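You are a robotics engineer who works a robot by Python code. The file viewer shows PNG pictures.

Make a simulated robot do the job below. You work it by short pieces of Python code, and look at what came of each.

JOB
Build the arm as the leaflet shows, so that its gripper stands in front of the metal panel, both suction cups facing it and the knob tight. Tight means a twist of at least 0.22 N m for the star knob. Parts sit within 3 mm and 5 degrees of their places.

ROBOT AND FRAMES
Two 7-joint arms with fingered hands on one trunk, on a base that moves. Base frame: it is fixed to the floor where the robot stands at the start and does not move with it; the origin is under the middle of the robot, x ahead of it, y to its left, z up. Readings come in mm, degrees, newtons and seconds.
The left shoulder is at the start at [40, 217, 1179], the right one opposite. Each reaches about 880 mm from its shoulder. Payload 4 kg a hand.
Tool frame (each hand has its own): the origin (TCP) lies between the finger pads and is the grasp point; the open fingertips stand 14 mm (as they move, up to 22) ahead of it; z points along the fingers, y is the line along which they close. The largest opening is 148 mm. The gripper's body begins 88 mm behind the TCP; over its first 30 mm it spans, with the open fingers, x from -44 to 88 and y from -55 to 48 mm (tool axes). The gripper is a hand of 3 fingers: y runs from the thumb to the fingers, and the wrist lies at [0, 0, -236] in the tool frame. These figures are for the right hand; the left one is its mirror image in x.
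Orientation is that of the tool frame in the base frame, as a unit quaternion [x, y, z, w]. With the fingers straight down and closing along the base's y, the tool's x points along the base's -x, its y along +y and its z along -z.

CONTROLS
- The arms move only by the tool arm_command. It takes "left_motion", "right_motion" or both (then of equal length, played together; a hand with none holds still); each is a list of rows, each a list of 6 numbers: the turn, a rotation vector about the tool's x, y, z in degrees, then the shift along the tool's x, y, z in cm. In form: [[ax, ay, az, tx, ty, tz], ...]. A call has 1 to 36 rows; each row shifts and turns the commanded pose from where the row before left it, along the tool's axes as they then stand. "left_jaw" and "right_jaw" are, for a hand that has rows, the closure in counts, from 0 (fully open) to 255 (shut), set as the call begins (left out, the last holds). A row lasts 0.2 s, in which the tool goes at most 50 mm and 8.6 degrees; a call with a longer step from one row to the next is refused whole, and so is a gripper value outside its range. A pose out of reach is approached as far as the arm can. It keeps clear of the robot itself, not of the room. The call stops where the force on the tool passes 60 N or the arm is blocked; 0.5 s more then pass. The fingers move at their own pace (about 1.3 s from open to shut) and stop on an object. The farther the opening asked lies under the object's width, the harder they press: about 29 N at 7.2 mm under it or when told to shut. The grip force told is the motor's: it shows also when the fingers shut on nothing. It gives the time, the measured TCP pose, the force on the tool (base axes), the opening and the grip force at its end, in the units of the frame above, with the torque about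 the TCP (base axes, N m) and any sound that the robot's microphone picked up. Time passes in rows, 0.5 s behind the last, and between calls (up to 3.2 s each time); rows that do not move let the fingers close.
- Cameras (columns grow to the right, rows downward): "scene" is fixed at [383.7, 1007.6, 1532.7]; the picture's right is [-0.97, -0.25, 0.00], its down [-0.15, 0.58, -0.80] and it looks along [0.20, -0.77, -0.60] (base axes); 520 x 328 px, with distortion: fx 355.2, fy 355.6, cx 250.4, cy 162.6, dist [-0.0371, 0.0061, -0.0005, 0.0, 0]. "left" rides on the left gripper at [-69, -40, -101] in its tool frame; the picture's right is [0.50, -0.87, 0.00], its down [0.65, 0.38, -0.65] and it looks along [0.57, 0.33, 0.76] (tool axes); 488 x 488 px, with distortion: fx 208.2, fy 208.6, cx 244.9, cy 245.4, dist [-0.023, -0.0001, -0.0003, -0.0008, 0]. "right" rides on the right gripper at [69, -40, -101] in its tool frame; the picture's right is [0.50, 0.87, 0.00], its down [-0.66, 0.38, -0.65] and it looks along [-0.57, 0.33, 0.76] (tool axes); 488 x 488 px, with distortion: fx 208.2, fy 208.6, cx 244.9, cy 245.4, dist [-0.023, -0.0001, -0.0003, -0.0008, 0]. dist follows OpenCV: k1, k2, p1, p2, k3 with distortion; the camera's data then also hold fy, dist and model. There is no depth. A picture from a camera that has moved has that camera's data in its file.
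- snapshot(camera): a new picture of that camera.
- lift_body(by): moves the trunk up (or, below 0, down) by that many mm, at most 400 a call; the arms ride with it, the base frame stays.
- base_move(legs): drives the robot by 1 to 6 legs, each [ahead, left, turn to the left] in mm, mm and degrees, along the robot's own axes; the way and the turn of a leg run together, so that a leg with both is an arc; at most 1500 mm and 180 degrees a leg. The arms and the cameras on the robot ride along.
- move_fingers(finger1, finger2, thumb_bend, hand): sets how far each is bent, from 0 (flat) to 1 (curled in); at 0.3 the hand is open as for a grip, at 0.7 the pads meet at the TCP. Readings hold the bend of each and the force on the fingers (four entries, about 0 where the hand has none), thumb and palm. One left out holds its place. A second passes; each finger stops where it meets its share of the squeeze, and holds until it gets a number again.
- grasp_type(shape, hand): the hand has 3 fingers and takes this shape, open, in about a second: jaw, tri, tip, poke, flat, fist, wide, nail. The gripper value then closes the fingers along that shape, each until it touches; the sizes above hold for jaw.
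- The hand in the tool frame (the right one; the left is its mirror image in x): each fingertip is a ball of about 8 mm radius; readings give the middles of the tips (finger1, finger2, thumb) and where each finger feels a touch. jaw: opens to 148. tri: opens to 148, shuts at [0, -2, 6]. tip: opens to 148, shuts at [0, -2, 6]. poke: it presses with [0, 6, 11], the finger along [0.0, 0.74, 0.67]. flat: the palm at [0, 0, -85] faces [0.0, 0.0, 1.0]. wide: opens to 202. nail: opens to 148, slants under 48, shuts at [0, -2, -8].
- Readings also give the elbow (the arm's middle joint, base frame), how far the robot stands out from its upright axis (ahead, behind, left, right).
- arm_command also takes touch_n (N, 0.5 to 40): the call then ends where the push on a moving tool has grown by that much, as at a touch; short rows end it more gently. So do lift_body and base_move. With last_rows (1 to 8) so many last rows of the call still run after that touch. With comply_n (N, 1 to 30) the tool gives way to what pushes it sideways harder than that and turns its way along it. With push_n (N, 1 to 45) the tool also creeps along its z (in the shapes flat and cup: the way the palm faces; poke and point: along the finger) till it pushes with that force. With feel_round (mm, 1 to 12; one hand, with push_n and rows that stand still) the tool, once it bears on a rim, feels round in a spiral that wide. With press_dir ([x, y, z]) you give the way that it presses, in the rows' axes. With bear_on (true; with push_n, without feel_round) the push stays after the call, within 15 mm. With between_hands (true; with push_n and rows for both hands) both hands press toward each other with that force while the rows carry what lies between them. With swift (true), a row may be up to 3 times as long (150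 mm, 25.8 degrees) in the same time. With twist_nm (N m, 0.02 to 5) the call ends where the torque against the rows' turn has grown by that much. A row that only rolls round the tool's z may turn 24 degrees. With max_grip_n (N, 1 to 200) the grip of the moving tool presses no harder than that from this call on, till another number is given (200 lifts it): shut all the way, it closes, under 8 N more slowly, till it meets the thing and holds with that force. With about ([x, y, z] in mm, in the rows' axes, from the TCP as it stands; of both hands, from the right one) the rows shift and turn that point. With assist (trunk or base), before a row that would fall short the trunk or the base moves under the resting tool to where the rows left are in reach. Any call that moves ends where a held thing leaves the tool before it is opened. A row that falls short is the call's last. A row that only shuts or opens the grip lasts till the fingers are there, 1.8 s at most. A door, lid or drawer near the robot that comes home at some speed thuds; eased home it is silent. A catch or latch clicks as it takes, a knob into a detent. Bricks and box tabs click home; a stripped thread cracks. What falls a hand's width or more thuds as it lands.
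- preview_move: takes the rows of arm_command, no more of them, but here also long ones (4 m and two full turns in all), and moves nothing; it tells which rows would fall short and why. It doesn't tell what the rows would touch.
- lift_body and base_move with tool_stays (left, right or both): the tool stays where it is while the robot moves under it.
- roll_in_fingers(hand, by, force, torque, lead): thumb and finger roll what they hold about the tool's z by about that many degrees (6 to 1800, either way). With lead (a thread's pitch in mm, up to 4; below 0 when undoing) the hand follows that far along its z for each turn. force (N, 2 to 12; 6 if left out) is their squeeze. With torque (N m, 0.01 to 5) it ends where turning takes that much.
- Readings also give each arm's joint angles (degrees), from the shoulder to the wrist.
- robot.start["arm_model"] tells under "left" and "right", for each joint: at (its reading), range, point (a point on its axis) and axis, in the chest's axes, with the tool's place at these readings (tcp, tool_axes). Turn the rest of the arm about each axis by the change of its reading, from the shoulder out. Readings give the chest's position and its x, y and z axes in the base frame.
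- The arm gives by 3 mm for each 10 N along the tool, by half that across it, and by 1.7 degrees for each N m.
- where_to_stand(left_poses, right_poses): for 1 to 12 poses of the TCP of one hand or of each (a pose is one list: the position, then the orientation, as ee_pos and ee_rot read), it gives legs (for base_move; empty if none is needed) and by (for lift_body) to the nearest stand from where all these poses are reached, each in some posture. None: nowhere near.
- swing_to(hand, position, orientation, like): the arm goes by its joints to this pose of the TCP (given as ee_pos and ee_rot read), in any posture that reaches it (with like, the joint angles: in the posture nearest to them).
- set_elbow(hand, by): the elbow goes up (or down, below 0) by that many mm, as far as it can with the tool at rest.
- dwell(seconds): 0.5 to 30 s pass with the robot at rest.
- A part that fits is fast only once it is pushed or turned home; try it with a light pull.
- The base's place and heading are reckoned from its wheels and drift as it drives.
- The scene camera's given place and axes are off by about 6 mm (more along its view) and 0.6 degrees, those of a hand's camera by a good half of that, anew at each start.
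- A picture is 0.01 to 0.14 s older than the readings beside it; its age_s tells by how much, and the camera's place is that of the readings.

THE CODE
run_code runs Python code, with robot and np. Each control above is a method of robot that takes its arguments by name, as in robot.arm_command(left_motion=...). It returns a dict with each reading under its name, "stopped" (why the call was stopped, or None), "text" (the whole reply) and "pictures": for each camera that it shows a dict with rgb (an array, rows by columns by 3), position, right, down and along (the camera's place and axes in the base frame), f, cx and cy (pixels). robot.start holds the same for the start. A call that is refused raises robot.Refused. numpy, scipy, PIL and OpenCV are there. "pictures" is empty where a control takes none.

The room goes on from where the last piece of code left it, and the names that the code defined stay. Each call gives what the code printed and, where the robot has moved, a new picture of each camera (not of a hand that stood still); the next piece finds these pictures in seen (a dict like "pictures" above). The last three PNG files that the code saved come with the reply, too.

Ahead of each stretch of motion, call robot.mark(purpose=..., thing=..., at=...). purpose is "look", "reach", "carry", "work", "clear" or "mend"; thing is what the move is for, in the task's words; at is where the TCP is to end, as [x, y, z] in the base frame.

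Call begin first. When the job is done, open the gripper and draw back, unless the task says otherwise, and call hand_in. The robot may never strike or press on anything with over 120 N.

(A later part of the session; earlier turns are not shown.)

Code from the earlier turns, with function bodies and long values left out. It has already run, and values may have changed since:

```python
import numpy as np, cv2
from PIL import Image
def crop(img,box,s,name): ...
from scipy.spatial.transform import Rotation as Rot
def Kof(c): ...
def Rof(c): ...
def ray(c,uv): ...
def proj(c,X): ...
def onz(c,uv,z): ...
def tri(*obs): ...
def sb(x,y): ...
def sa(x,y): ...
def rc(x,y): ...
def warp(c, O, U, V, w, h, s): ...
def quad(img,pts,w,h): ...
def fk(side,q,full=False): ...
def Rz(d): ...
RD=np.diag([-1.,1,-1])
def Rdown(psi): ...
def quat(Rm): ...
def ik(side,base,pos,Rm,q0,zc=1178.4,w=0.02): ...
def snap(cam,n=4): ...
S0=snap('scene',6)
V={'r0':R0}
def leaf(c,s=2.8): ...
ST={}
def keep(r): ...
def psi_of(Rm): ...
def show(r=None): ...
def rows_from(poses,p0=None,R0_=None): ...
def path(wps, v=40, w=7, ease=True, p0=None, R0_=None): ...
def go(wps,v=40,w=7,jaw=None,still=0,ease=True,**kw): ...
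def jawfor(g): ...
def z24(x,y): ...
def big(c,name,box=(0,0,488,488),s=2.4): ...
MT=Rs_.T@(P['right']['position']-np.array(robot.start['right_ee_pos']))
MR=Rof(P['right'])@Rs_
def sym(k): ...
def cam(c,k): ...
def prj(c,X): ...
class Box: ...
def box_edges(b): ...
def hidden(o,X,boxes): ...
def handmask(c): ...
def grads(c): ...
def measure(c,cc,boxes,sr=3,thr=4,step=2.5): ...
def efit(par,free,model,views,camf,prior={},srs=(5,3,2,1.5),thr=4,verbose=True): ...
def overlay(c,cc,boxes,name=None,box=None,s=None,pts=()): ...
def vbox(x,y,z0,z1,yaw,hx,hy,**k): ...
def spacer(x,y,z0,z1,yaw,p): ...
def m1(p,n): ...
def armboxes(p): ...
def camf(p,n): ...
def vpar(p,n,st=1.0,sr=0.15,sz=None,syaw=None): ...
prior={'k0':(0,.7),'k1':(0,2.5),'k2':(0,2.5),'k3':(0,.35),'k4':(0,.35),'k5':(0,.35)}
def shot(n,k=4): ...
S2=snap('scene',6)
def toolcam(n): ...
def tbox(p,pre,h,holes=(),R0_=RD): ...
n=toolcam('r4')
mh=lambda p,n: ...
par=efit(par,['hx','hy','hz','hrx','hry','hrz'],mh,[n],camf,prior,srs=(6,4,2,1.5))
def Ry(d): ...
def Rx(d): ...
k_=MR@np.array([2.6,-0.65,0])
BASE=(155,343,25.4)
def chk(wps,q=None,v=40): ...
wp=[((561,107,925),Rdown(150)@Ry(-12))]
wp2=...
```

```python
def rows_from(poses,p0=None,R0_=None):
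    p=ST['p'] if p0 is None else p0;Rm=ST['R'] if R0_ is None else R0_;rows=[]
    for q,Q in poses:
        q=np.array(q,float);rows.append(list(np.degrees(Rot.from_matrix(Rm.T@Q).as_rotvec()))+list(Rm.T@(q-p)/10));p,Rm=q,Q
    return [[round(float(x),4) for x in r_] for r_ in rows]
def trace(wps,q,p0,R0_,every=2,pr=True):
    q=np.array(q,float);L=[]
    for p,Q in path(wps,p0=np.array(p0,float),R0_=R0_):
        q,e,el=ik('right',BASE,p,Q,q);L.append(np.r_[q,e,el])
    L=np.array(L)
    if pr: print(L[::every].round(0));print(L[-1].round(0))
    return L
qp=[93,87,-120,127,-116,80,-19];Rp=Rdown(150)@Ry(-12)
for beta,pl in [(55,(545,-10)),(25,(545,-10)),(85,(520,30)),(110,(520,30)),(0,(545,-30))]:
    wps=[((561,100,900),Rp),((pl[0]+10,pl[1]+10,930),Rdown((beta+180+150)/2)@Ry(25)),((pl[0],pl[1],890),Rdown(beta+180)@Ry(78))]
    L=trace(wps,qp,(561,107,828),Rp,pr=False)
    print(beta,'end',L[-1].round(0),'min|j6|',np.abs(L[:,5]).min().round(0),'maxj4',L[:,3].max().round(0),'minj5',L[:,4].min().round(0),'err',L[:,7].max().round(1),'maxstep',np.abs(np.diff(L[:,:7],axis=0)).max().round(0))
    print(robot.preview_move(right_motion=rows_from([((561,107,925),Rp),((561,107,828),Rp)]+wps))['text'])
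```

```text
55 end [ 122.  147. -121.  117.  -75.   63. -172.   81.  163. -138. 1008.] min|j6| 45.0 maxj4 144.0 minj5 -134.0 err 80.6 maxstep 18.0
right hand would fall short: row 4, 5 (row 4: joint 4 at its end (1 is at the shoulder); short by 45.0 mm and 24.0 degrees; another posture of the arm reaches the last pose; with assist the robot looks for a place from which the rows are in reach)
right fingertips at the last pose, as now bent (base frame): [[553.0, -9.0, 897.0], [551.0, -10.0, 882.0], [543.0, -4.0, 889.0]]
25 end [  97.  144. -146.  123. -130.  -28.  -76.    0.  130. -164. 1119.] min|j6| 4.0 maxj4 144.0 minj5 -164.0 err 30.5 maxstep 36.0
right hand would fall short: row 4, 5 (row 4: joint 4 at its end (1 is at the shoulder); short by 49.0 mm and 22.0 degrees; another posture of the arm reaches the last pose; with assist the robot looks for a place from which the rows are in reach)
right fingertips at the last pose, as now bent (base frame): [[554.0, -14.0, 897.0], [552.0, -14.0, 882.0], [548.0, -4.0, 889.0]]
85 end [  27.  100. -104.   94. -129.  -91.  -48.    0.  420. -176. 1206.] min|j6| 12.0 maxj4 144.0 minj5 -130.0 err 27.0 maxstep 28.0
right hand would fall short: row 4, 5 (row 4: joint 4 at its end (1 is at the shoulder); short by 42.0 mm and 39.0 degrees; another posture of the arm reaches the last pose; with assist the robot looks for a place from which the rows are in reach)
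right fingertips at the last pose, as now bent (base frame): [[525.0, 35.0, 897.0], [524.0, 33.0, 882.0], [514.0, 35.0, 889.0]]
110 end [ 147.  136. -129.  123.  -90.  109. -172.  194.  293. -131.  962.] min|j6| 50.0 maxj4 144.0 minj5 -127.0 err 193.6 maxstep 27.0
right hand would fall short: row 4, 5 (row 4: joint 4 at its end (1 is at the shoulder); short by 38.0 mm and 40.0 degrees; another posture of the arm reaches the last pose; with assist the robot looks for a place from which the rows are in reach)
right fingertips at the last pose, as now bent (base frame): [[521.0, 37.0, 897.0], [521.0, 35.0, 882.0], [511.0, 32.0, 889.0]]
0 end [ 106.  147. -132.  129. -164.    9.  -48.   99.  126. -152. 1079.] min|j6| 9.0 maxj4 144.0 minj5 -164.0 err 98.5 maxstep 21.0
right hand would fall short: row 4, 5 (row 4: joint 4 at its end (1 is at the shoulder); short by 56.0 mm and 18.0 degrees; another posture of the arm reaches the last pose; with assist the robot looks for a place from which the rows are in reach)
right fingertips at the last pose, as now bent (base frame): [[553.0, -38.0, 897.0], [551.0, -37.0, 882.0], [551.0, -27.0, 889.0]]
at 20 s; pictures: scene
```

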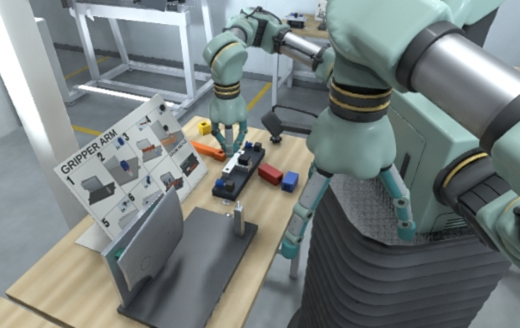

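```python
def redpath(beta,pl,z=890):
    ps=beta+180;n=max(1,int(np.ceil(abs(ps-150)/80)))
    w=[((561,100,890),Rp)]
    for i in range(1,n+1):
        t=i/n;w.append(((561+(pl[0]-561)*t,100+(pl[1]-100)*t,905),Rdown(150+(ps-150)*t)@Ry(-12+17*t)))
    return w+[((pl[0],pl[1],z),Rdown(ps)@Ry(78)),((pl[0],pl[1],865),Rdown(ps)@Ry(78))]
for pl in [(535,0),(680,-90)]:
  for beta in [-60,-30,55,75,95,115,135,155]:
    wps=redpath(beta,pl)
    L=trace(wps,qp,(561,107,828),Rp,pr=False)
    print(pl,beta,'end',L[-1].round(0),'min|j6|',np.abs(L[:,5]).min().round(0),'maxj4',L[:,3].max().round(0),'j5',L[:,4].min().round(0),'err',L[:,7].max().round(1),'step',np.abs(np.diff(L[:,:7],axis=0)).max().round(0))
    print('     ',robot.preview_move(right_motion=rows_from([((561,107,925),Rp),((561,107,828),Rp)]+wps))['text'].split('\n')[0][:150])
```

```text
(535, 0) -60 end [ -66.  146.    0.  144. -157.  114.   73.  121.  632.  105. 1277.] min|j6| 85.0 maxj4 144.0 j5 -164.0 err 121.3 step 69.0
      right hand would fall short: row 5, 6 (row 5: joint 4 at its end (1 is at the shoulder); short by 14.0 mm and 70.0 degrees; another posture of the arm
(535, 0) -30 end [ 112.  147. -119.  144. -164.   59.  -53.  203.  139. -150. 1055.] min|j6| 59.0 maxj4 144.0 j5 -164.0 err 202.5 step 54.0
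      right hand would fall short: row 5, 6 (row 5: joint 4 at its end (1 is at the shoulder); short by 15.0 mm and 71.0 degrees; another posture of the arm
(535, 0) 55 end [ 120.  147. -126.  119.  -75.   56. -172.   89.  157. -139. 1016.] min|j6| 56.0 maxj4 138.0 j5 -129.0 err 89.2 step 9.0
      right hand would fall short: row 6, 7 (row 6: joint 2, 7 at its end (1 is at the shoulder); short by 5.0 mm and 24.0 degrees; another posture of the a
(535, 0) 75 end [ 133.  147. -122.  118.  -88.   85. -172.  130.  195. -123.  968.] min|j6| 71.0 maxj4 138.0 j5 -129.0 err 130.2 step 14.0
      right hand would fall short: row 6, 7 (row 6: joint 7 at its end (1 is at the shoulder); short by 9.0 mm and 46.0 degrees; another posture of the arm 
(535, 0) 95 end [ 138.  139. -125.  119.  -90.   96. -172.  183.  246. -138.  974.] min|j6| 59.0 maxj4 138.0 j5 -129.0 err 182.6 step 26.0
      right hand would fall short: row 6, 7 (row 6: joint 7 at its end (1 is at the shoulder); short by 13.0 mm and 63.0 degrees; another posture of the arm
(535, 0) 115 end [ 144.  132. -132.  120.  -90.  105. -172.  235.  303. -146.  984.] min|j6| 37.0 maxj4 138.0 j5 -130.0 err 234.5 step 42.0
      right hand would fall short: row 6, 7 (row 6: joint 7 at its end (1 is at the shoulder); short by 14.0 mm and 73.0 degrees; another posture of the arm
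(535, 0) 135 end [ 158.  128. -143.  123.  -90.  118. -172.  283.  361. -131.  976.] min|j6| 4.0 maxj4 140.0 j5 -131.0 err 283.0 step 88.0
      right hand would fall short: row 6, 7, 8 (row 6: joint 7 at its end (1 is at the shoulder); short by 9.0 mm and 14.0 degrees; another posture of the a
(535, 0) 155 end [ -66.  112.   -0.   78. -159. -121.  -34.   57.  551.  -85. 1207.] min|j6| 7.0 maxj4 139.0 j5 -160.0 err 57.2 step 37.0
      right hand would fall short: row 6, 7, 8 (row 6: joint 7 at its end (1 is at the shoulder); short by 16.0 mm and 26.0 degrees; another posture of the 
(680, -90) -60 end [ -66.  140.  -10.  123. -164.  102.   65.   66.  625.   63. 1266.] min|j6| 84.0 maxj4 130.0 j5 -164.0 err 65.6 step 59.0
      right hand would fall short: row 5, 6 (row 5: joint 1, 2, 5 at its end (1 is at the shoulder); short by 4.0 mm and 13.0 degrees; another posture of th
(680, -90) -30 end [ 137.  147. -130.  116. -164.   39.  -67.  131.  211. -113.  949.] min|j6| 39.0 maxj4 130.0 j5 -164.0 err 131.3 step 60.0
      right hand would fall short: row 5, 6 (row 5: joint 5 at its end (1 is at the shoulder); short by 9.0 mm and 41.0 degrees; another posture of the arm 
(680, -90) 55 end [ 145.  141. -122.   95.  -90.   76. -172.   98.  262. -121.  949.] min|j6| 76.0 maxj4 130.0 j5 -126.0 err 98.1 step 11.0
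      right hand would fall short: row 6, 7 (row 6: joint 7 at its end (1 is at the shoulder); short by 8.0 mm and 38.0 degrees; another posture of the arm 
(680, -90) 75 end [ 145.  134. -125.   96.  -90.   85. -172.  164.  292. -140.  974.] min|j6| 72.0 maxj4 130.0 j5 -127.0 err 164.1 step 31.0
      right hand would fall short: row 6, 7 (row 6: joint 7 at its end (1 is at the shoulder); short by 14.0 mm and 69.0 degrees; another posture of the arm
(680, -90) 95 end [ 146.  129. -128.   97.  -90.   93. -172.  231.  322. -150.  993.] min|j6| 58.0 maxj4 130.0 j5 -127.0 err 231.5 step 83.0
      right hand would fall short: row 5, 6, 7 (row 5: joint 7 at its end (1 is at the shoulder); short by 26.0 mm and 14.0 degrees; no clear posture reache
(680, -90) 115 end [ 151.  124. -134.   99.  -90.  102. -172.  298.  353. -152. 1006.] min|j6| 37.0 maxj4 130.0 j5 -128.0 err 298.4 step 76.0
      right hand would fall short: row 5, 6, 7 (row 5: joint 7 at its end (1 is at the shoulder); short by 39.0 mm and 25.0 degrees; no clear posture reache
(680, -90) 135 end [ 160.  122. -141.  102.  -90.  114. -172.  363.  386. -141. 1002.] min|j6| 7.0 maxj4 130.0 j5 -128.0 err 363.1 step 100.0
      right hand would fall short: row 6, 7, 8 (row 6: joint 7 at its end (1 is at the shoulder); short by 53.0 mm and 39.0 degrees; no clear posture reache
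(680, -90) 155 end [ -66.  115.   -0.   57. -146. -140.  -28.  149.  563.  -70. 1215.] min|j6| 7.0 maxj4 130.0 j5 -163.0 err 148.7 step 68.0
      right hand would fall short: row 6, 7, 8 (row 6: joint 7 at its end (1 is at the shoulder); short by 73.0 mm and 60.0 degrees; no clear posture reache
at 20 s; pictures: scene
```

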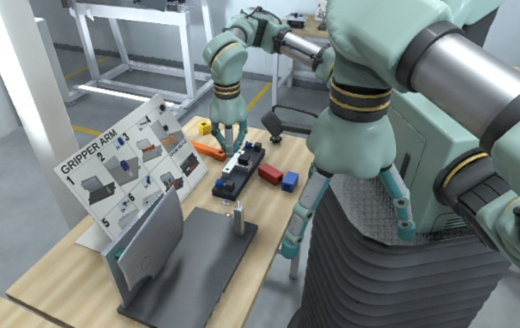

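```python
G2=Rz(120)
def summ(tag,L): print(tag,'end',L[-1].round(0),'min|j6|',np.abs(L[:,5]).min().round(0),'maxj4',L[:,3].max().round(0),'j5',L[:,4].min().round(0),'maxj2',L[:,1].max().round(0),'err',L[:,7].max().round(1),'step',np.abs(np.diff(L[:,:7],axis=0)).max().round(0))
TH=20;Gp=Rdown(150)@Ry(-TH)
def redpath(beta,pl,z=890):
    ps=beta+180
    return [((561,104,890),Gp@G2),((pl[0],pl[1]+20,905),Rdown(ps)@Ry(5)@G2),((pl[0],pl[1],z),Rdown(ps)@Ry(90-TH)@G2),((pl[0],pl[1],865),Rdown(ps)@Ry(90-TH)@G2)]
pre=[((561,107,925),Gp@G2),((561,107,828),Gp@G2)]
qp=chk(pre)
for pl in [(535,0),(540,30)]:
  for beta in [55,75,90,105]:
    wps=redpath(beta,pl)
    summ((pl,beta),trace(wps,qp,(561,107,828),Gp@G2,pr=False))
    print('     ',robot.preview_move(right_motion=rows_from(pre+wps))['text'].split('\n')[0][:150])
print('blue')
for th in (35,45):
    Bp=Rdown(80)@Ry(th);Bq=Rdown(83.4)@Ry(th-90)
    wps=[((500,200,930),Bp),((465,160,825),Bp),((470,165,900),Bp),((560,330,1000),Rdown(83)@Ry(-20)),((562,390,990),Bq),((562,390,860),Bq)]
    for i in (2,4,6): chk(wps[:i])
    print('     ',robot.preview_move(right_motion=rows_from(wps))['text'].split('\n')[0][:150])
```

```text
[  88.   86. -115.  120. -105.   80.   90.] 0.0 [ 485. -142. 1165.]
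((535, 0), 55) end [ 116.  147. -130.  107.  -60.   64.  -83.    0.  146. -144. 1034.] min|j6| 64.0 maxj4 139.0 j5 -126.0 maxj2 147.0 err 0.0 step 12.0
      every row is in reach
((535, 0), 75) end [ 124.  138. -130.   95.  -73.   93.  -96.    0.  213. -158. 1017.] min|j6| 80.0 maxj4 138.0 j5 -124.0 maxj2 138.0 err 0.0 step 8.0
      every row is in reach
((535, 0), 90) end [ 122.  125. -139.   86.  -69.  102. -113.    0.  282. -182. 1057.] min|j6| 85.0 maxj4 137.0 j5 -124.0 maxj2 125.0 err 0.0 step 9.0
      every row is in reach
((535, 0), 105) end [  98.  100. -147.   78.  -46.  103. -142.    0.  402. -182. 1147.] min|j6| 85.0 maxj4 136.0 j5 -123.0 maxj2 116.0 err 0.0 step 17.0
      every row is in reach
((540, 30), 55) end [ 116.  147. -132.  113.  -61.   58.  -77.    0.  147. -142. 1030.] min|j6| 58.0 maxj4 142.0 j5 -127.0 maxj2 147.0 err 0.0 step 13.0
      every row is in reach
((540, 30), 75) end [ 126.  139. -132.  100.  -73.   87.  -91.    0.  212. -154. 1010.] min|j6| 76.0 maxj4 140.0 j5 -125.0 maxj2 139.0 err 0.0 step 9.0
      every row is in reach
((540, 30), 90) end [ 124.  126. -140.   91.  -68.   96. -107.    0.  281. -179. 1049.] min|j6| 82.0 maxj4 139.0 j5 -124.0 maxj2 126.0 err 0.0 step 9.0
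      every row is in reach
((540, 30), 105) end [ 100.  100. -147.   83.  -43.   96. -135.    0.  402. -182. 1146.] min|j6| 85.0 maxj4 138.0 j5 -124.0 maxj2 114.0 err 0.0 step 17.0
      every row is in reach
blue
[  82.   42. -123.  139. -137.  116.   98.] 0.0 [ 636.   81. 1123.]
[  53.   43.  -28.  141. -154.  151.   51.] 0.0 [ 599.   50. 1032.]
[   2.   43.  -18.  134. -139.   69.   55.] 0.0 [423. -40. 909.]
      right hand would fall short: row 3, 4, 5 (row 3: joint 4 at its end (1 is at the shoulder); short by 20.0 mm and 0.0 degrees; another posture of the a
[  81.   35. -125.  132. -131.  120.   96.] 0.0 [ 642.  122. 1115.]
[  60.   50.  -40.  141. -137.  129.   67.] 0.0 [ 603.   18. 1076.]
[  53.   63.  -82.  136. -148.   49.  101.] 0.0 [ 559.  -51. 1068.]
      right hand would fall short: row 5 (row 5: joint 4 at its end (1 is at the shoulder); short by 13.0 mm and 6.0 degrees; another posture of the arm rea
at 20 s; pictures: scene
```

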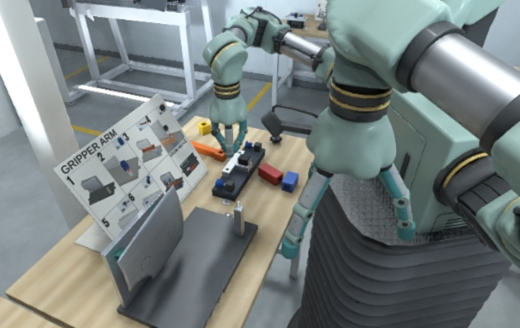

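```python
robot.mark(purpose='mend',thing='red spacer that was knocked over',at=[561,107,828])
go([((575,150,960),Rdown(160)@Ry(-14)@G2),((568,100,900),Gp@G2)],jaw=jawfor(92),still=1)
shot('r6');big(V['r6'],'a.png')
Image.fromarray(warp(V['r6'],(720,280,838),(0,-1,0),(-1,0,0),300,300,3.5)).save('b.png')
```

```text
t 22.5 stop None p [566.9, 98.9, 901.2] psi 29.77 z [-16.87   9.88] F [-0.2, 0.5, 0.0] T [0.03, 0.0, -0.01] gap 92.3 gf 0.0 [0.0, 0.0, 0.0, 0.0, 0.0, 0.0] q [90.0, 91.1, -101.2, 122.3, -106.0, 98.4, 84.3] tips [[47.6, 28.0, 6.6], [-45.6, 26.6, 5.3], [0.2, -53.9, 5.9]]
["right joints allow a turn about the tool's z of: [80.0, -250.0]"]
at 23 s; pictures: scene, right, a.png, b.png
```

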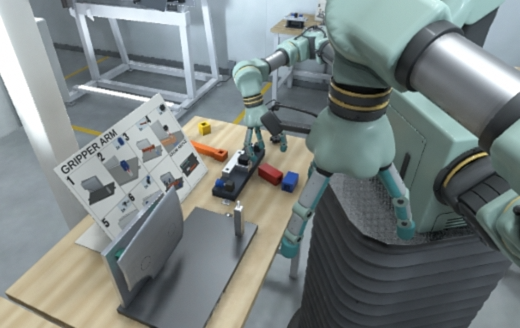

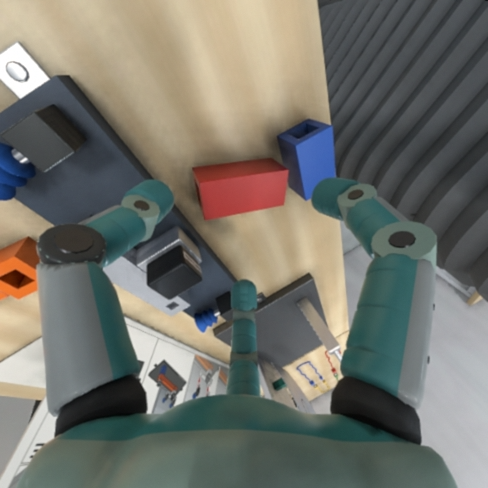

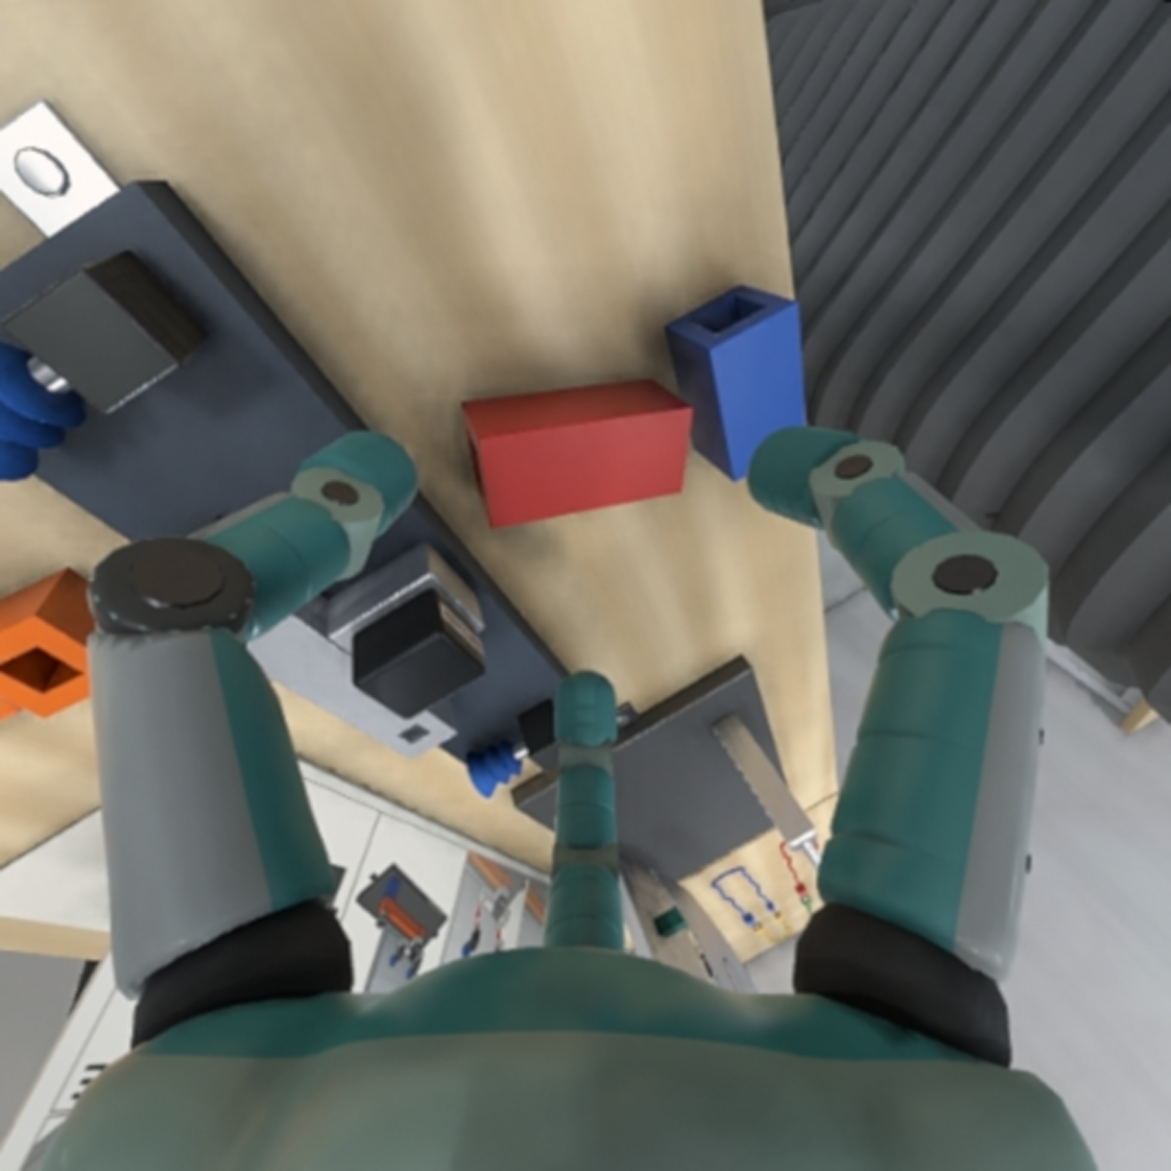

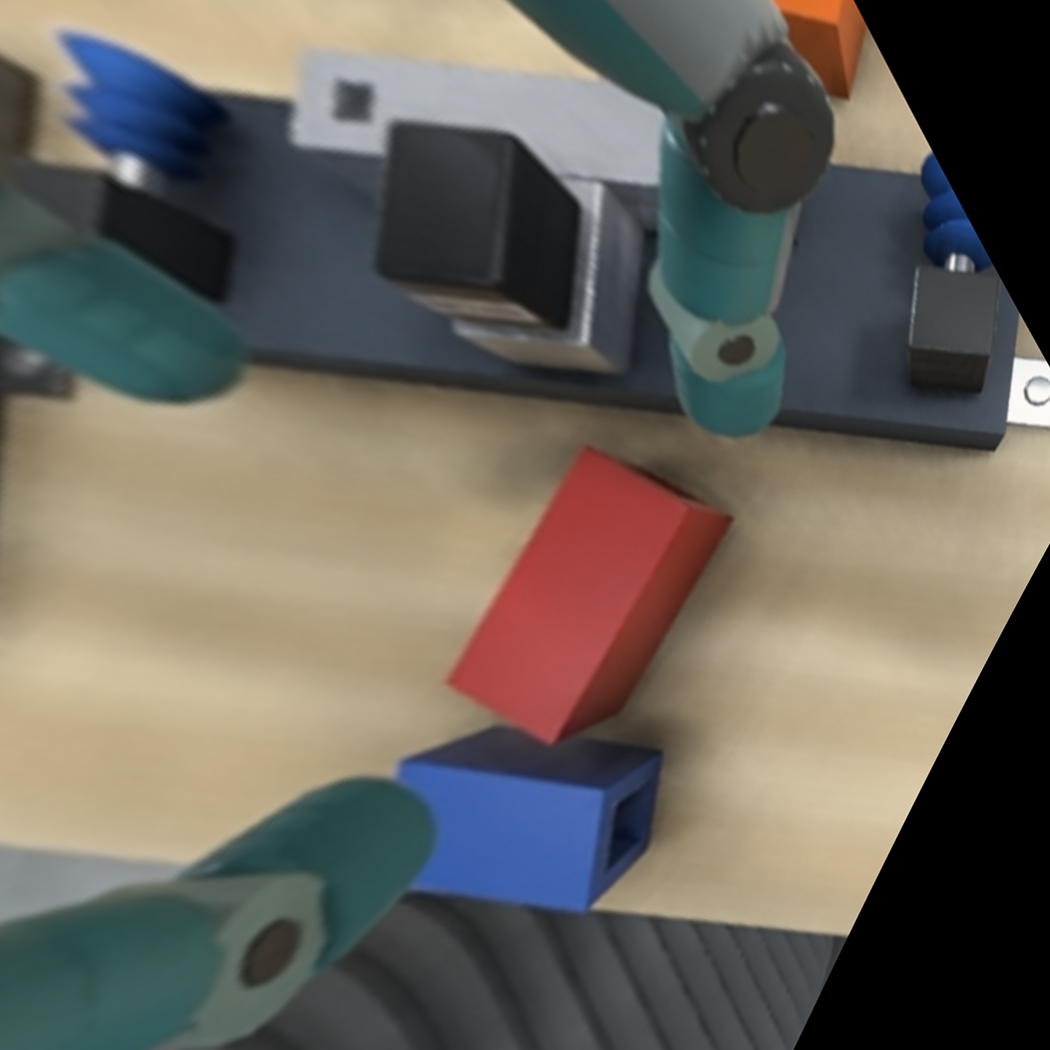

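```python
def lying(x,y,z0,yaw,L,h=17.65): return Box((x,y,z0+h),Rz(yaw)@Ry(90),(h,h,L/2),holes=[(0,0,10)])
par.update(lrx=549,lry=116,lryaw=-31,lbx=480,lby=140,lbyaw=262,zt6=801,rL=80)
m2=lambda p,n:[lying(p['lrx'],p['lry'],p['zt6'],p['lryaw'],p['rL']),lying(p['lbx'],p['lby'],p['zt6'],p['lbyaw'],60)]
par=efit(par,['lrx','lry','lryaw','lbx','lby','lbyaw','zt6'],m2,['r6'],camf,prior,srs=(7,5,3))
par=efit(par,['lrx','lry','lryaw','lbx','lby','lbyaw','zt6','rL']+vpar(par,'r6')[3:5],m2,['r6'],camf,prior,srs=(3,2,1.5))
overlay(V['r6'],camf(par,'r6'),m2(par,'r6'),'a.png')
# the red spacer at the start, with the other parts to tie the view
par.update(rx=535,ry=153,ryaw=55)
m3=lambda p,n:[vbox(p['rx'],p['ry'],p['zt'],p['zt']+80,p['ryaw'],17.65,17.65,holes=[(0,0,10)])]
par=efit(par,['rx','ry','ryaw'],m3,['r0'],camf,prior,srs=(5,3,2))
overlay(V['r0'],camf(par,'r0'),m3(par,'r0'),'b.png')
```

```text
lrx=547.75(0.06)  lry=116.22(0.14)  lryaw=-30.32(0.13)  lbx=478.42(0.12)  lby=138.22(0.15)  lbyaw=261.27(0.17)  zt6=800.79(0.24)
{'r6': (223, 0.16)}
lrx=548.79(0.57)  lry=115.67(0.46)  lryaw=-30.15(0.15)  lbx=479.61(0.63)  lby=137.52(0.48)  lbyaw=261.42(0.18)  zt6=801.00(0.43)  rL=79.55(0.26)  r6_3=-0.09(0.12)  r6_4=-0.31(0.19)
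{'r6': (221, 0.17)}
rx=529.74(0.32)  ry=148.01(0.41)  ryaw=57.46(1.03)
{'r0': (40, 0.24)}
at 23 s; pictures: a.png, b.png
```

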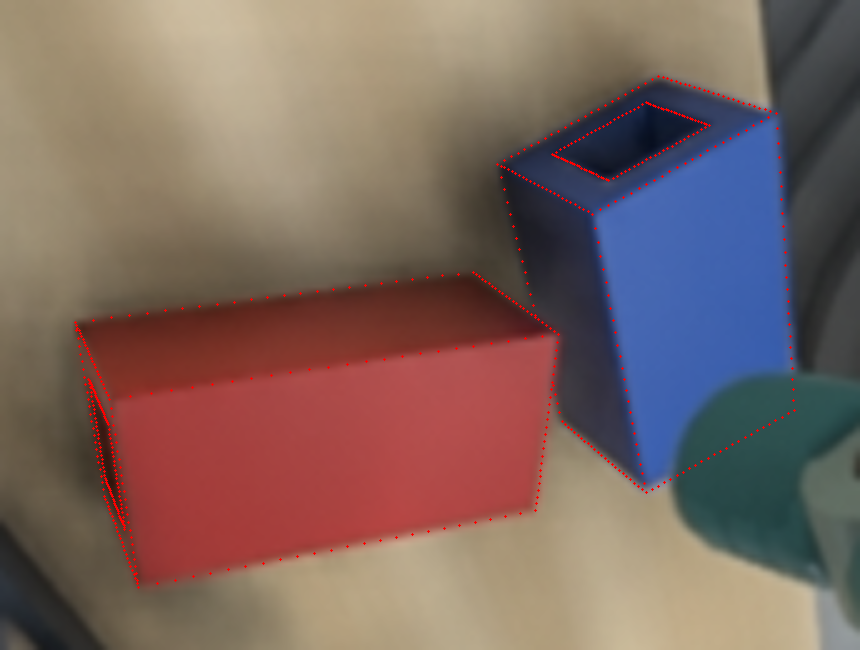

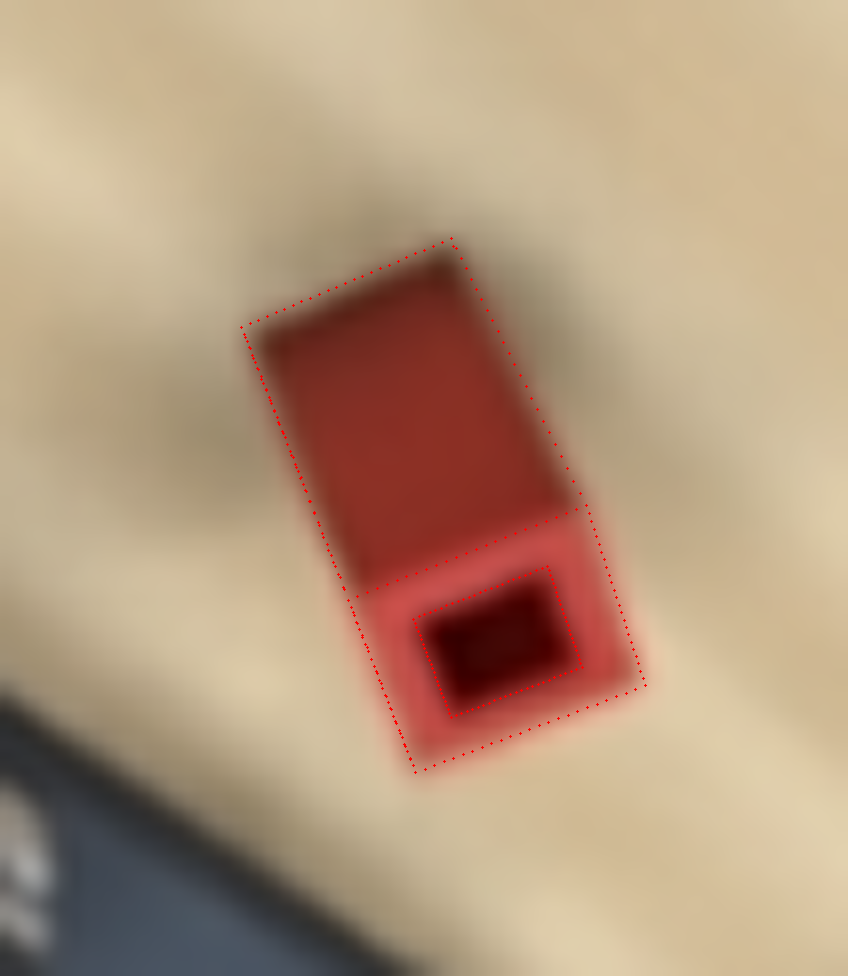

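```python
def fing(**k):
    r=keep(robot.move_fingers(hand='right',**k));show(r);print('  bend',r['right_bend'],'touch',r.get('right_touch'));return r
fing(finger1=0.655,thumb_bend=0.655)
C=np.array([548.8,115.7,822.]);a_=Rz(-30.2)[:,0];n_=Rz(-30.2)[:,1]
Gp=Rdown(149.8)@Ry(-TH)
pg=C+18*a_-(17.65+3.5)*n_-6*Gp[:,2];print(pg)
go([(pg+[0,0,35],Gp@G2),(pg,Gp@G2)],v=15,touch_n=6)
shot('r7');big(V['r7'],'a.png',(100,100,400,400),3.5)
```

```text
t 24.2 stop None p [566.8, 99.1, 901.3] psi 29.88 z [-16.96   9.72] F [0.2, 0.5, 0.0] T [0.0, -0.04, 0.0] gap 14.6 gf 0.2 [0.1, 0.1, 0.0, 0.0, 0.0, 0.0] q [90.0, 91.1, -101.1, 122.4, -106.1, 98.4, 84.4] tips [[15.3, 8.4, 5.3], [-45.6, 26.6, 5.3], [-0.4, -15.8, 6.7]]
  bend [0.65, 0.45, 0.65] touch None
[555.49  87.33 827.64]
t 27.8 stop None p [555.0, 84.4, 825.7] psi 29.88 z [-16.96   9.72] F [0.4, 0.2, 0.7] T [0.02, -0.01, 0.01] gap 14.6 gf 0.0 [0.0, 0.0, 0.0, 0.0, 0.1, 0.0] q [80.9, 90.3, -107.8, 119.9, -106.1, 81.5, 86.9] tips [[15.3, 8.4, 5.3], [-45.6, 26.6, 5.3], [-0.4, -15.8, 6.7]]
["right joints allow a turn about the tool's z of: [80.0, -260.0]"]
at 28 s; pictures: scene, right, a.png
```

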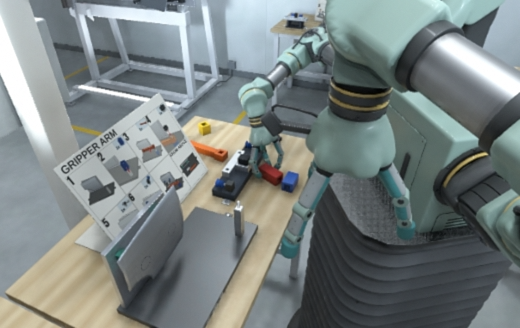

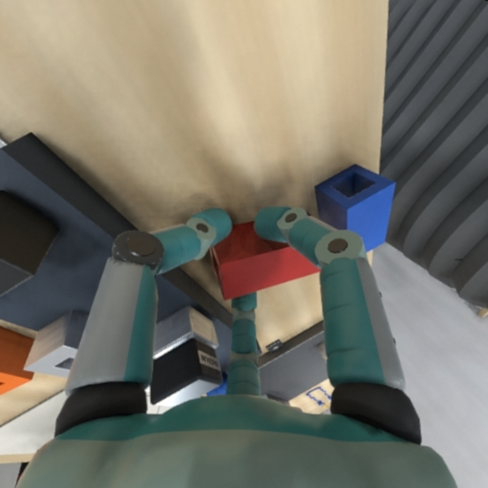

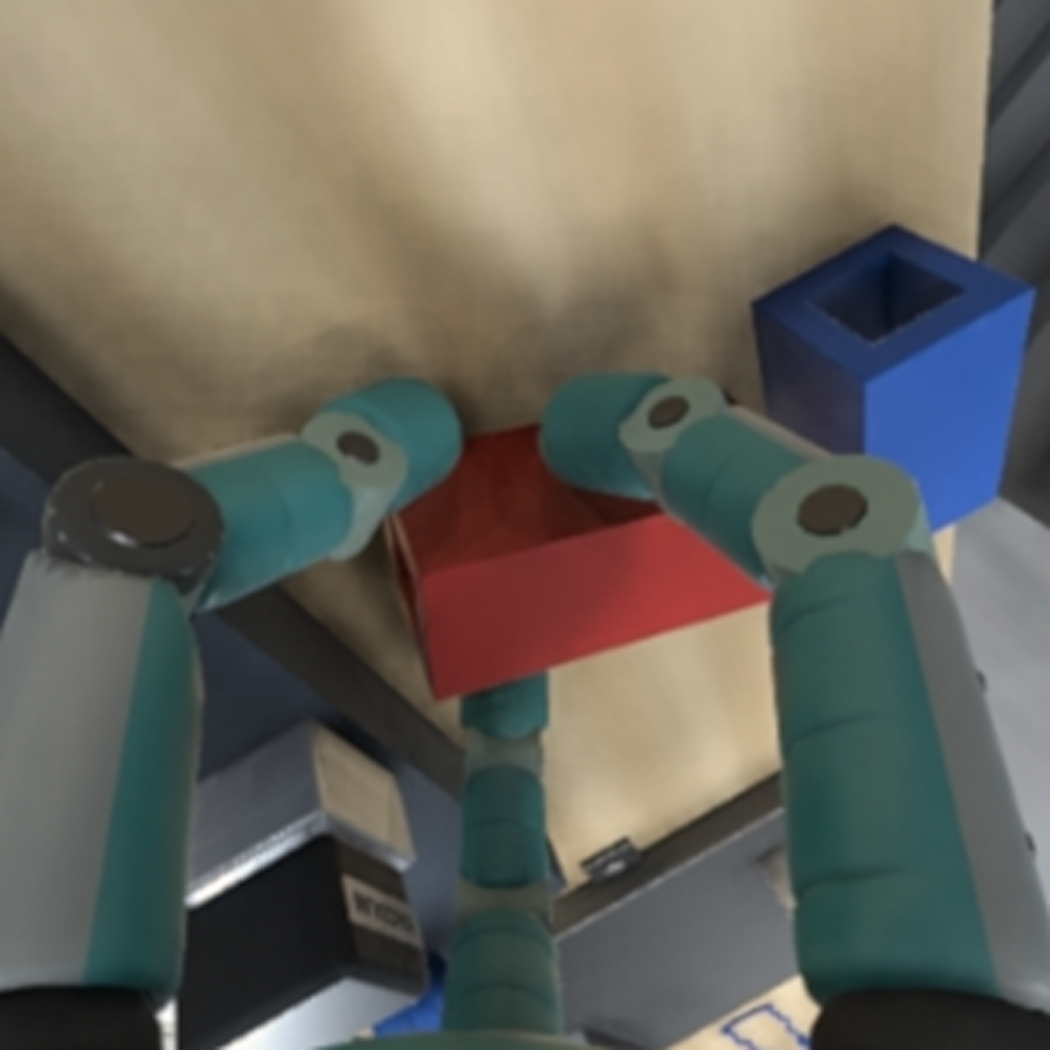

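```python
p7=efit(par,['lrx','lry','lryaw','lbx','lby','lbyaw','zt6'],m2,['r7'],camf,prior,srs=(7,5,3,2))
overlay(V['r7'],camf(p7,'r7'),m2(p7,'r7'),'a.png')
def tcp_of(n,p=None):
    # TCP pose that belongs to the picture's own camera data
    c=V[n];Rm=Rof(c).T@MR;return c['position']-Rm@MT,Rm
pt,Rt=tcp_of('r7');print(pt,ST['p'])
b=m2(p7,'r7')[0];G=Rt@G2.T
print('centre in grip frame',G.T@(b.c-pt),'axis',G.T@b.R[:,2])
```

```text
lrx=548.72(0.12)  lry=114.33(0.27)  lryaw=-30.14(0.20)  lbx=479.65(0.22)  lby=136.29(0.25)  lbyaw=261.27(0.24)  zt6=800.40(0.22)
{'r7': (190, 0.2)}
[556.83  84.01 825.93] [555.   84.4 825.7]
centre in grip frame [-18.28 -22.15  14.9 ] axis [ 0.94 -0.   -0.34]
at 28 s; pictures: a.png
```

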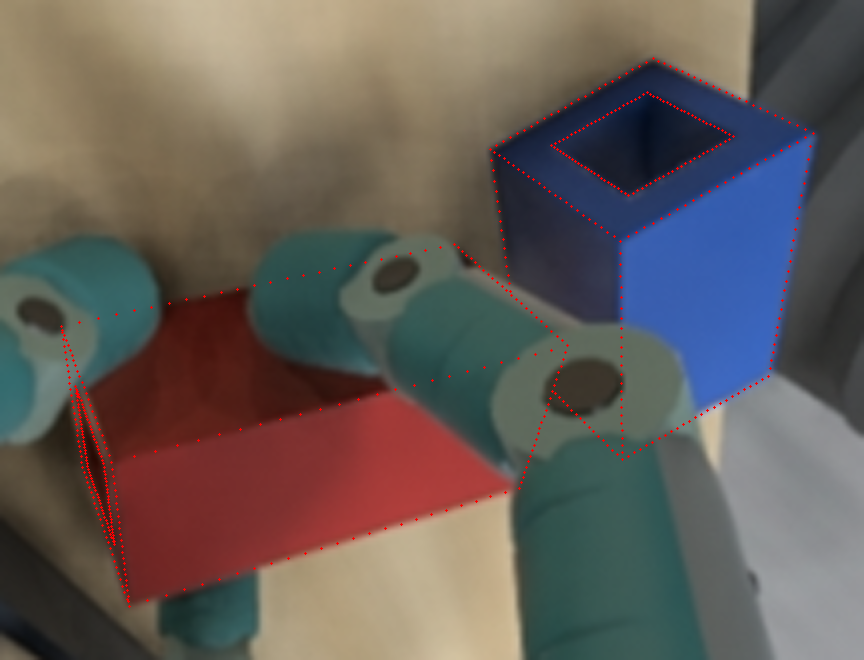

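```python
fing(finger2=0.60)
keep(robot.dwell(seconds=1.0));show();print(ST['r'].get('right_touch'))
shot('r8');big(V['r8'],'a.png',(100,100,400,400),3.5)
```

```text
t 28.9 stop None p [555.1, 84.5, 825.9] psi 29.88 z [-16.96   9.72] F [-0.6, 0.2, 0.7] T [0.03, 0.02, 0.02] gap 15.4 gf 8.1 [3.8, 8.1, 0.1, 0.1, 4.9, 0.0] q [80.9, 90.3, -107.8, 119.9, -106.1, 81.5, 86.9] tips [[15.6, 8.5, 6.6], [-32.2, 20.2, 7.7], [-0.6, -18.1, 6.2]]
  bend [0.65, 0.54, 0.64] touch [[10.8, 10.9, 6.3], [-27.7, 17.5, 8.0], [-5.0, -15.7, 5.7]]
t 29.9 stop None p [555.1, 84.3, 825.7] psi 29.65 z [-16.97   9.87] F [0.6, 0.0, -0.1] T [0.02, 0.0, 0.01] gap 15.3 gf 9.2 [3.8, 8.9, 0.1, 0.0, 5.4, 0.0] q [80.9, 90.3, -107.8, 119.9, -106.1, 81.4, 86.9] tips [[16.4, 8.5, 6.4], [-32.2, 20.2, 7.7], [-0.2, -16.9, 5.9]]
[[10.8, 12.1, 6.5], [-27.7, 17.2, 8.1], [-4.9, -14.1, 6.5]]
at 30 s; pictures: scene, a.png
```

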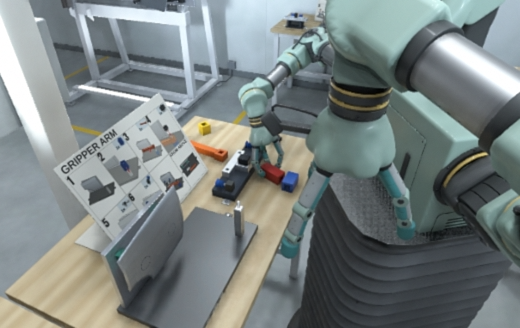

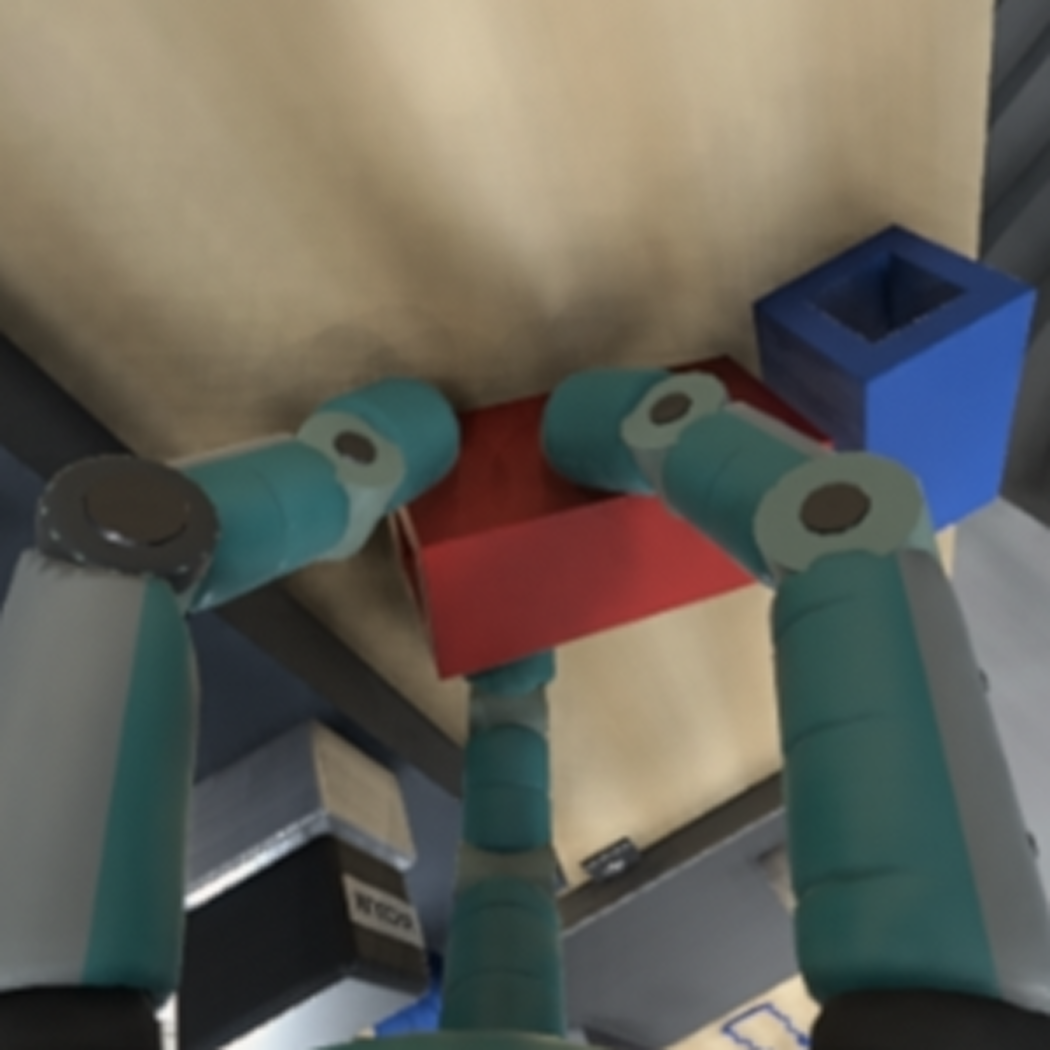

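```python
fing(finger2=0.64)
robot.mark(purpose='mend',thing='red spacer: stand it up on a free spot',at=[540,5,865])
beta=80;Gq=Rdown(beta+180)@Ry(90-TH)
go([(ST['p']+[0,-3,55],Gp@G2)],v=20)
shot('r9');n=toolcam('r9')
b=m2(p7,'r7')[0];pt,Rt=tcp_of('r7');cc_=Rt.T@(b.c-pt)+G2.T@np.array([0,6,0]);RB=Rt.T@b.R
par.update(hx=cc_[0],hy=cc_[1],hz=cc_[2],hrx=0,hry=0,hrz=0)
mh=lambda p,n:[tbox(p,'h',(17.65,17.65,39.9),[(0,0,10)],RB)]
HS=['hx','hy','hz','hrx','hry','hrz']
par=efit(par,HS,mh,[n],camf,prior,srs=(6,4,2,1.5));overlay(V[n],camf(par,n),mh(par,n),'a.png')
hb=mh(par,n)[0];print(G2@hb.c,G2@hb.R[:,2])
```

```text
t 30.8 stop None p [555.4, 85.0, 826.5] psi 29.65 z [-16.78  10.04] F [0.6, -0.4, 2.7] T [0.1, -0.08, -0.03] gap 15.1 gf 9.4 [4.5, 9.0, 0.1, 0.1, 4.7, 0.0] q [81.0, 90.4, -107.7, 119.9, -106.0, 81.4, 86.8] tips [[15.9, 8.2, 6.4], [-32.4, 19.1, 8.4], [0.4, -17.7, 5.2]]
  bend [0.65, 0.53, 0.65] touch [[11.1, 11.4, 5.8], [-27.5, 17.2, 9.0], [-4.9, -15.3, 7.6]]
t 32.3 stop None p [555.5, 81.2, 881.5] psi 29.77 z [-16.9    9.53] F [0.3, -0.3, -2.4] T [-0.03, -0.02, -0.02] gap 15.0 gf 8.4 [3.4, 8.0, 0.0, 0.0, 4.4, 0.1] q [84.9, 93.8, -100.4, 123.2, -106.7, 94.5, 83.5] tips [[14.5, 9.3, 5.5], [-33.7, 19.9, 9.8], [-0.1, -17.1, 6.4]]
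["right joints allow a turn about the tool's z of: [90.0, -250.0]"]
hx=-6.38(0.22)  hy=24.46(0.12)  hz=19.38(0.26)  hrx=2.33(0.19)  hry=3.80(0.35)  hrz=-1.86(0.31)
{'r9t': (85, 0.33)}
[-18.   -17.76  19.38] [ 0.94 -0.06 -0.34]
at 32 s; pictures: scene, right, a.png
```

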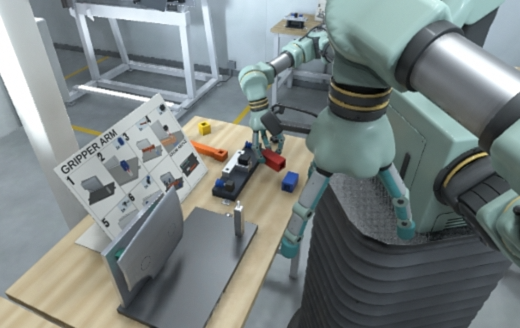

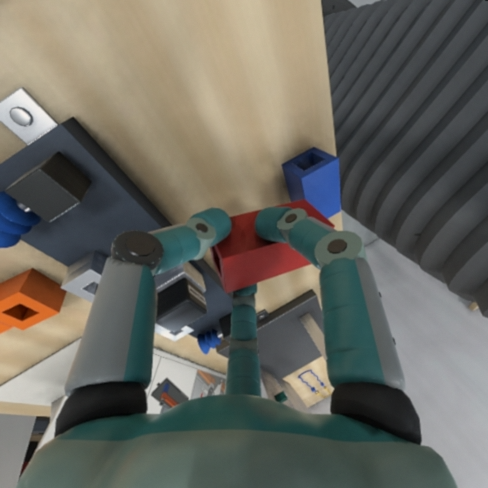

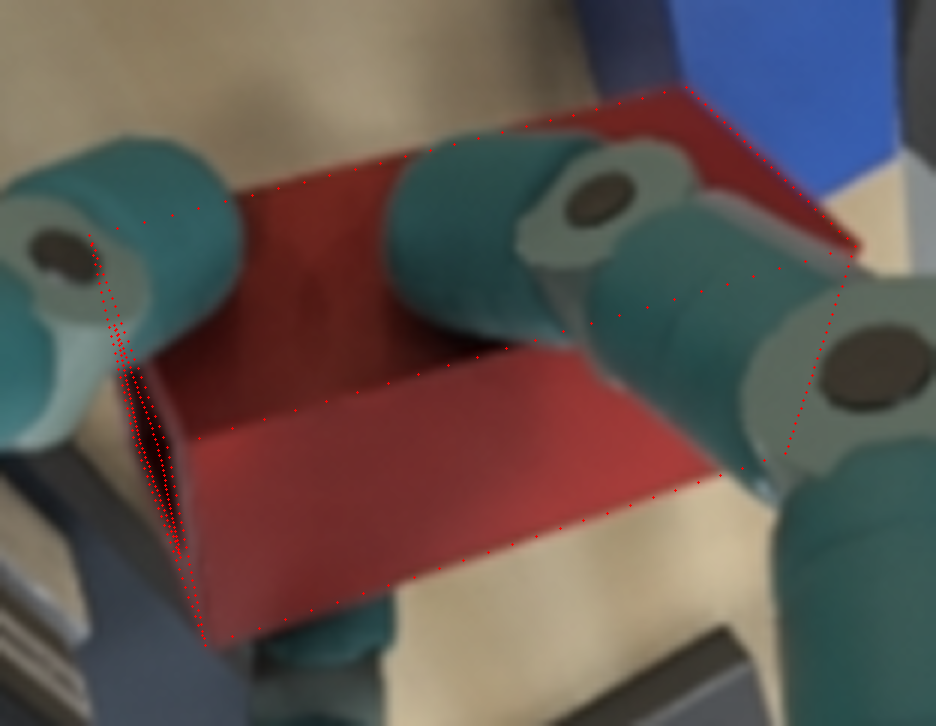

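```python
def held(name,mh,k=1,srs=(5,3,2,1.5),out='a.png'):
    global par
    shot(name,k);n=toolcam(name);par=efit(par,HS,mh,[n],camf,prior,srs=srs);overlay(V[n],camf(par,n),mh(par,n),out);return mh(par,n)[0]
hb=held('r10',mh);print(G2@hb.c,G2@hb.R[:,2])
keep(robot.dwell(seconds=0.5));show();print(ST['r']['right_mean force'])
hb=held('r10',mh,out='b.png');print(G2@hb.c,G2@hb.R[:,2])
```

```text
hx=-6.37(0.22)  hy=24.54(0.13)  hz=19.41(0.26)  hrx=2.39(0.19)  hry=3.76(0.35)  hrz=-1.84(0.30)
{'r10t': (86, 0.34)}
[-18.06 -17.79  19.41] [ 0.94 -0.06 -0.34]
t 32.8 stop None p [555.6, 81.1, 881.5] psi 29.77 z [-16.9    9.53] F [-0.8, -0.4, -2.1] T [-0.02, -0.05, -0.01] gap 15.0 gf 8.2 [3.4, 8.0, 0.1, 0.1, 4.4, 0.1] q [84.9, 93.8, -100.4, 123.1, -106.7, 94.5, 83.5] tips [[14.5, 9.3, 5.5], [-33.7, 19.9, 9.8], [-0.1, -17.1, 6.4]]
[-0.12, 0.15, -1.83]
hx=-6.39(0.23)  hy=24.51(0.13)  hz=19.44(0.26)  hrx=2.36(0.19)  hry=3.80(0.36)  hrz=-1.83(0.31)
{'r10t': (86, 0.37)}
[-18.03 -17.79  19.44] [ 0.94 -0.06 -0.34]
at 33 s; pictures: scene, a.png, b.png
```

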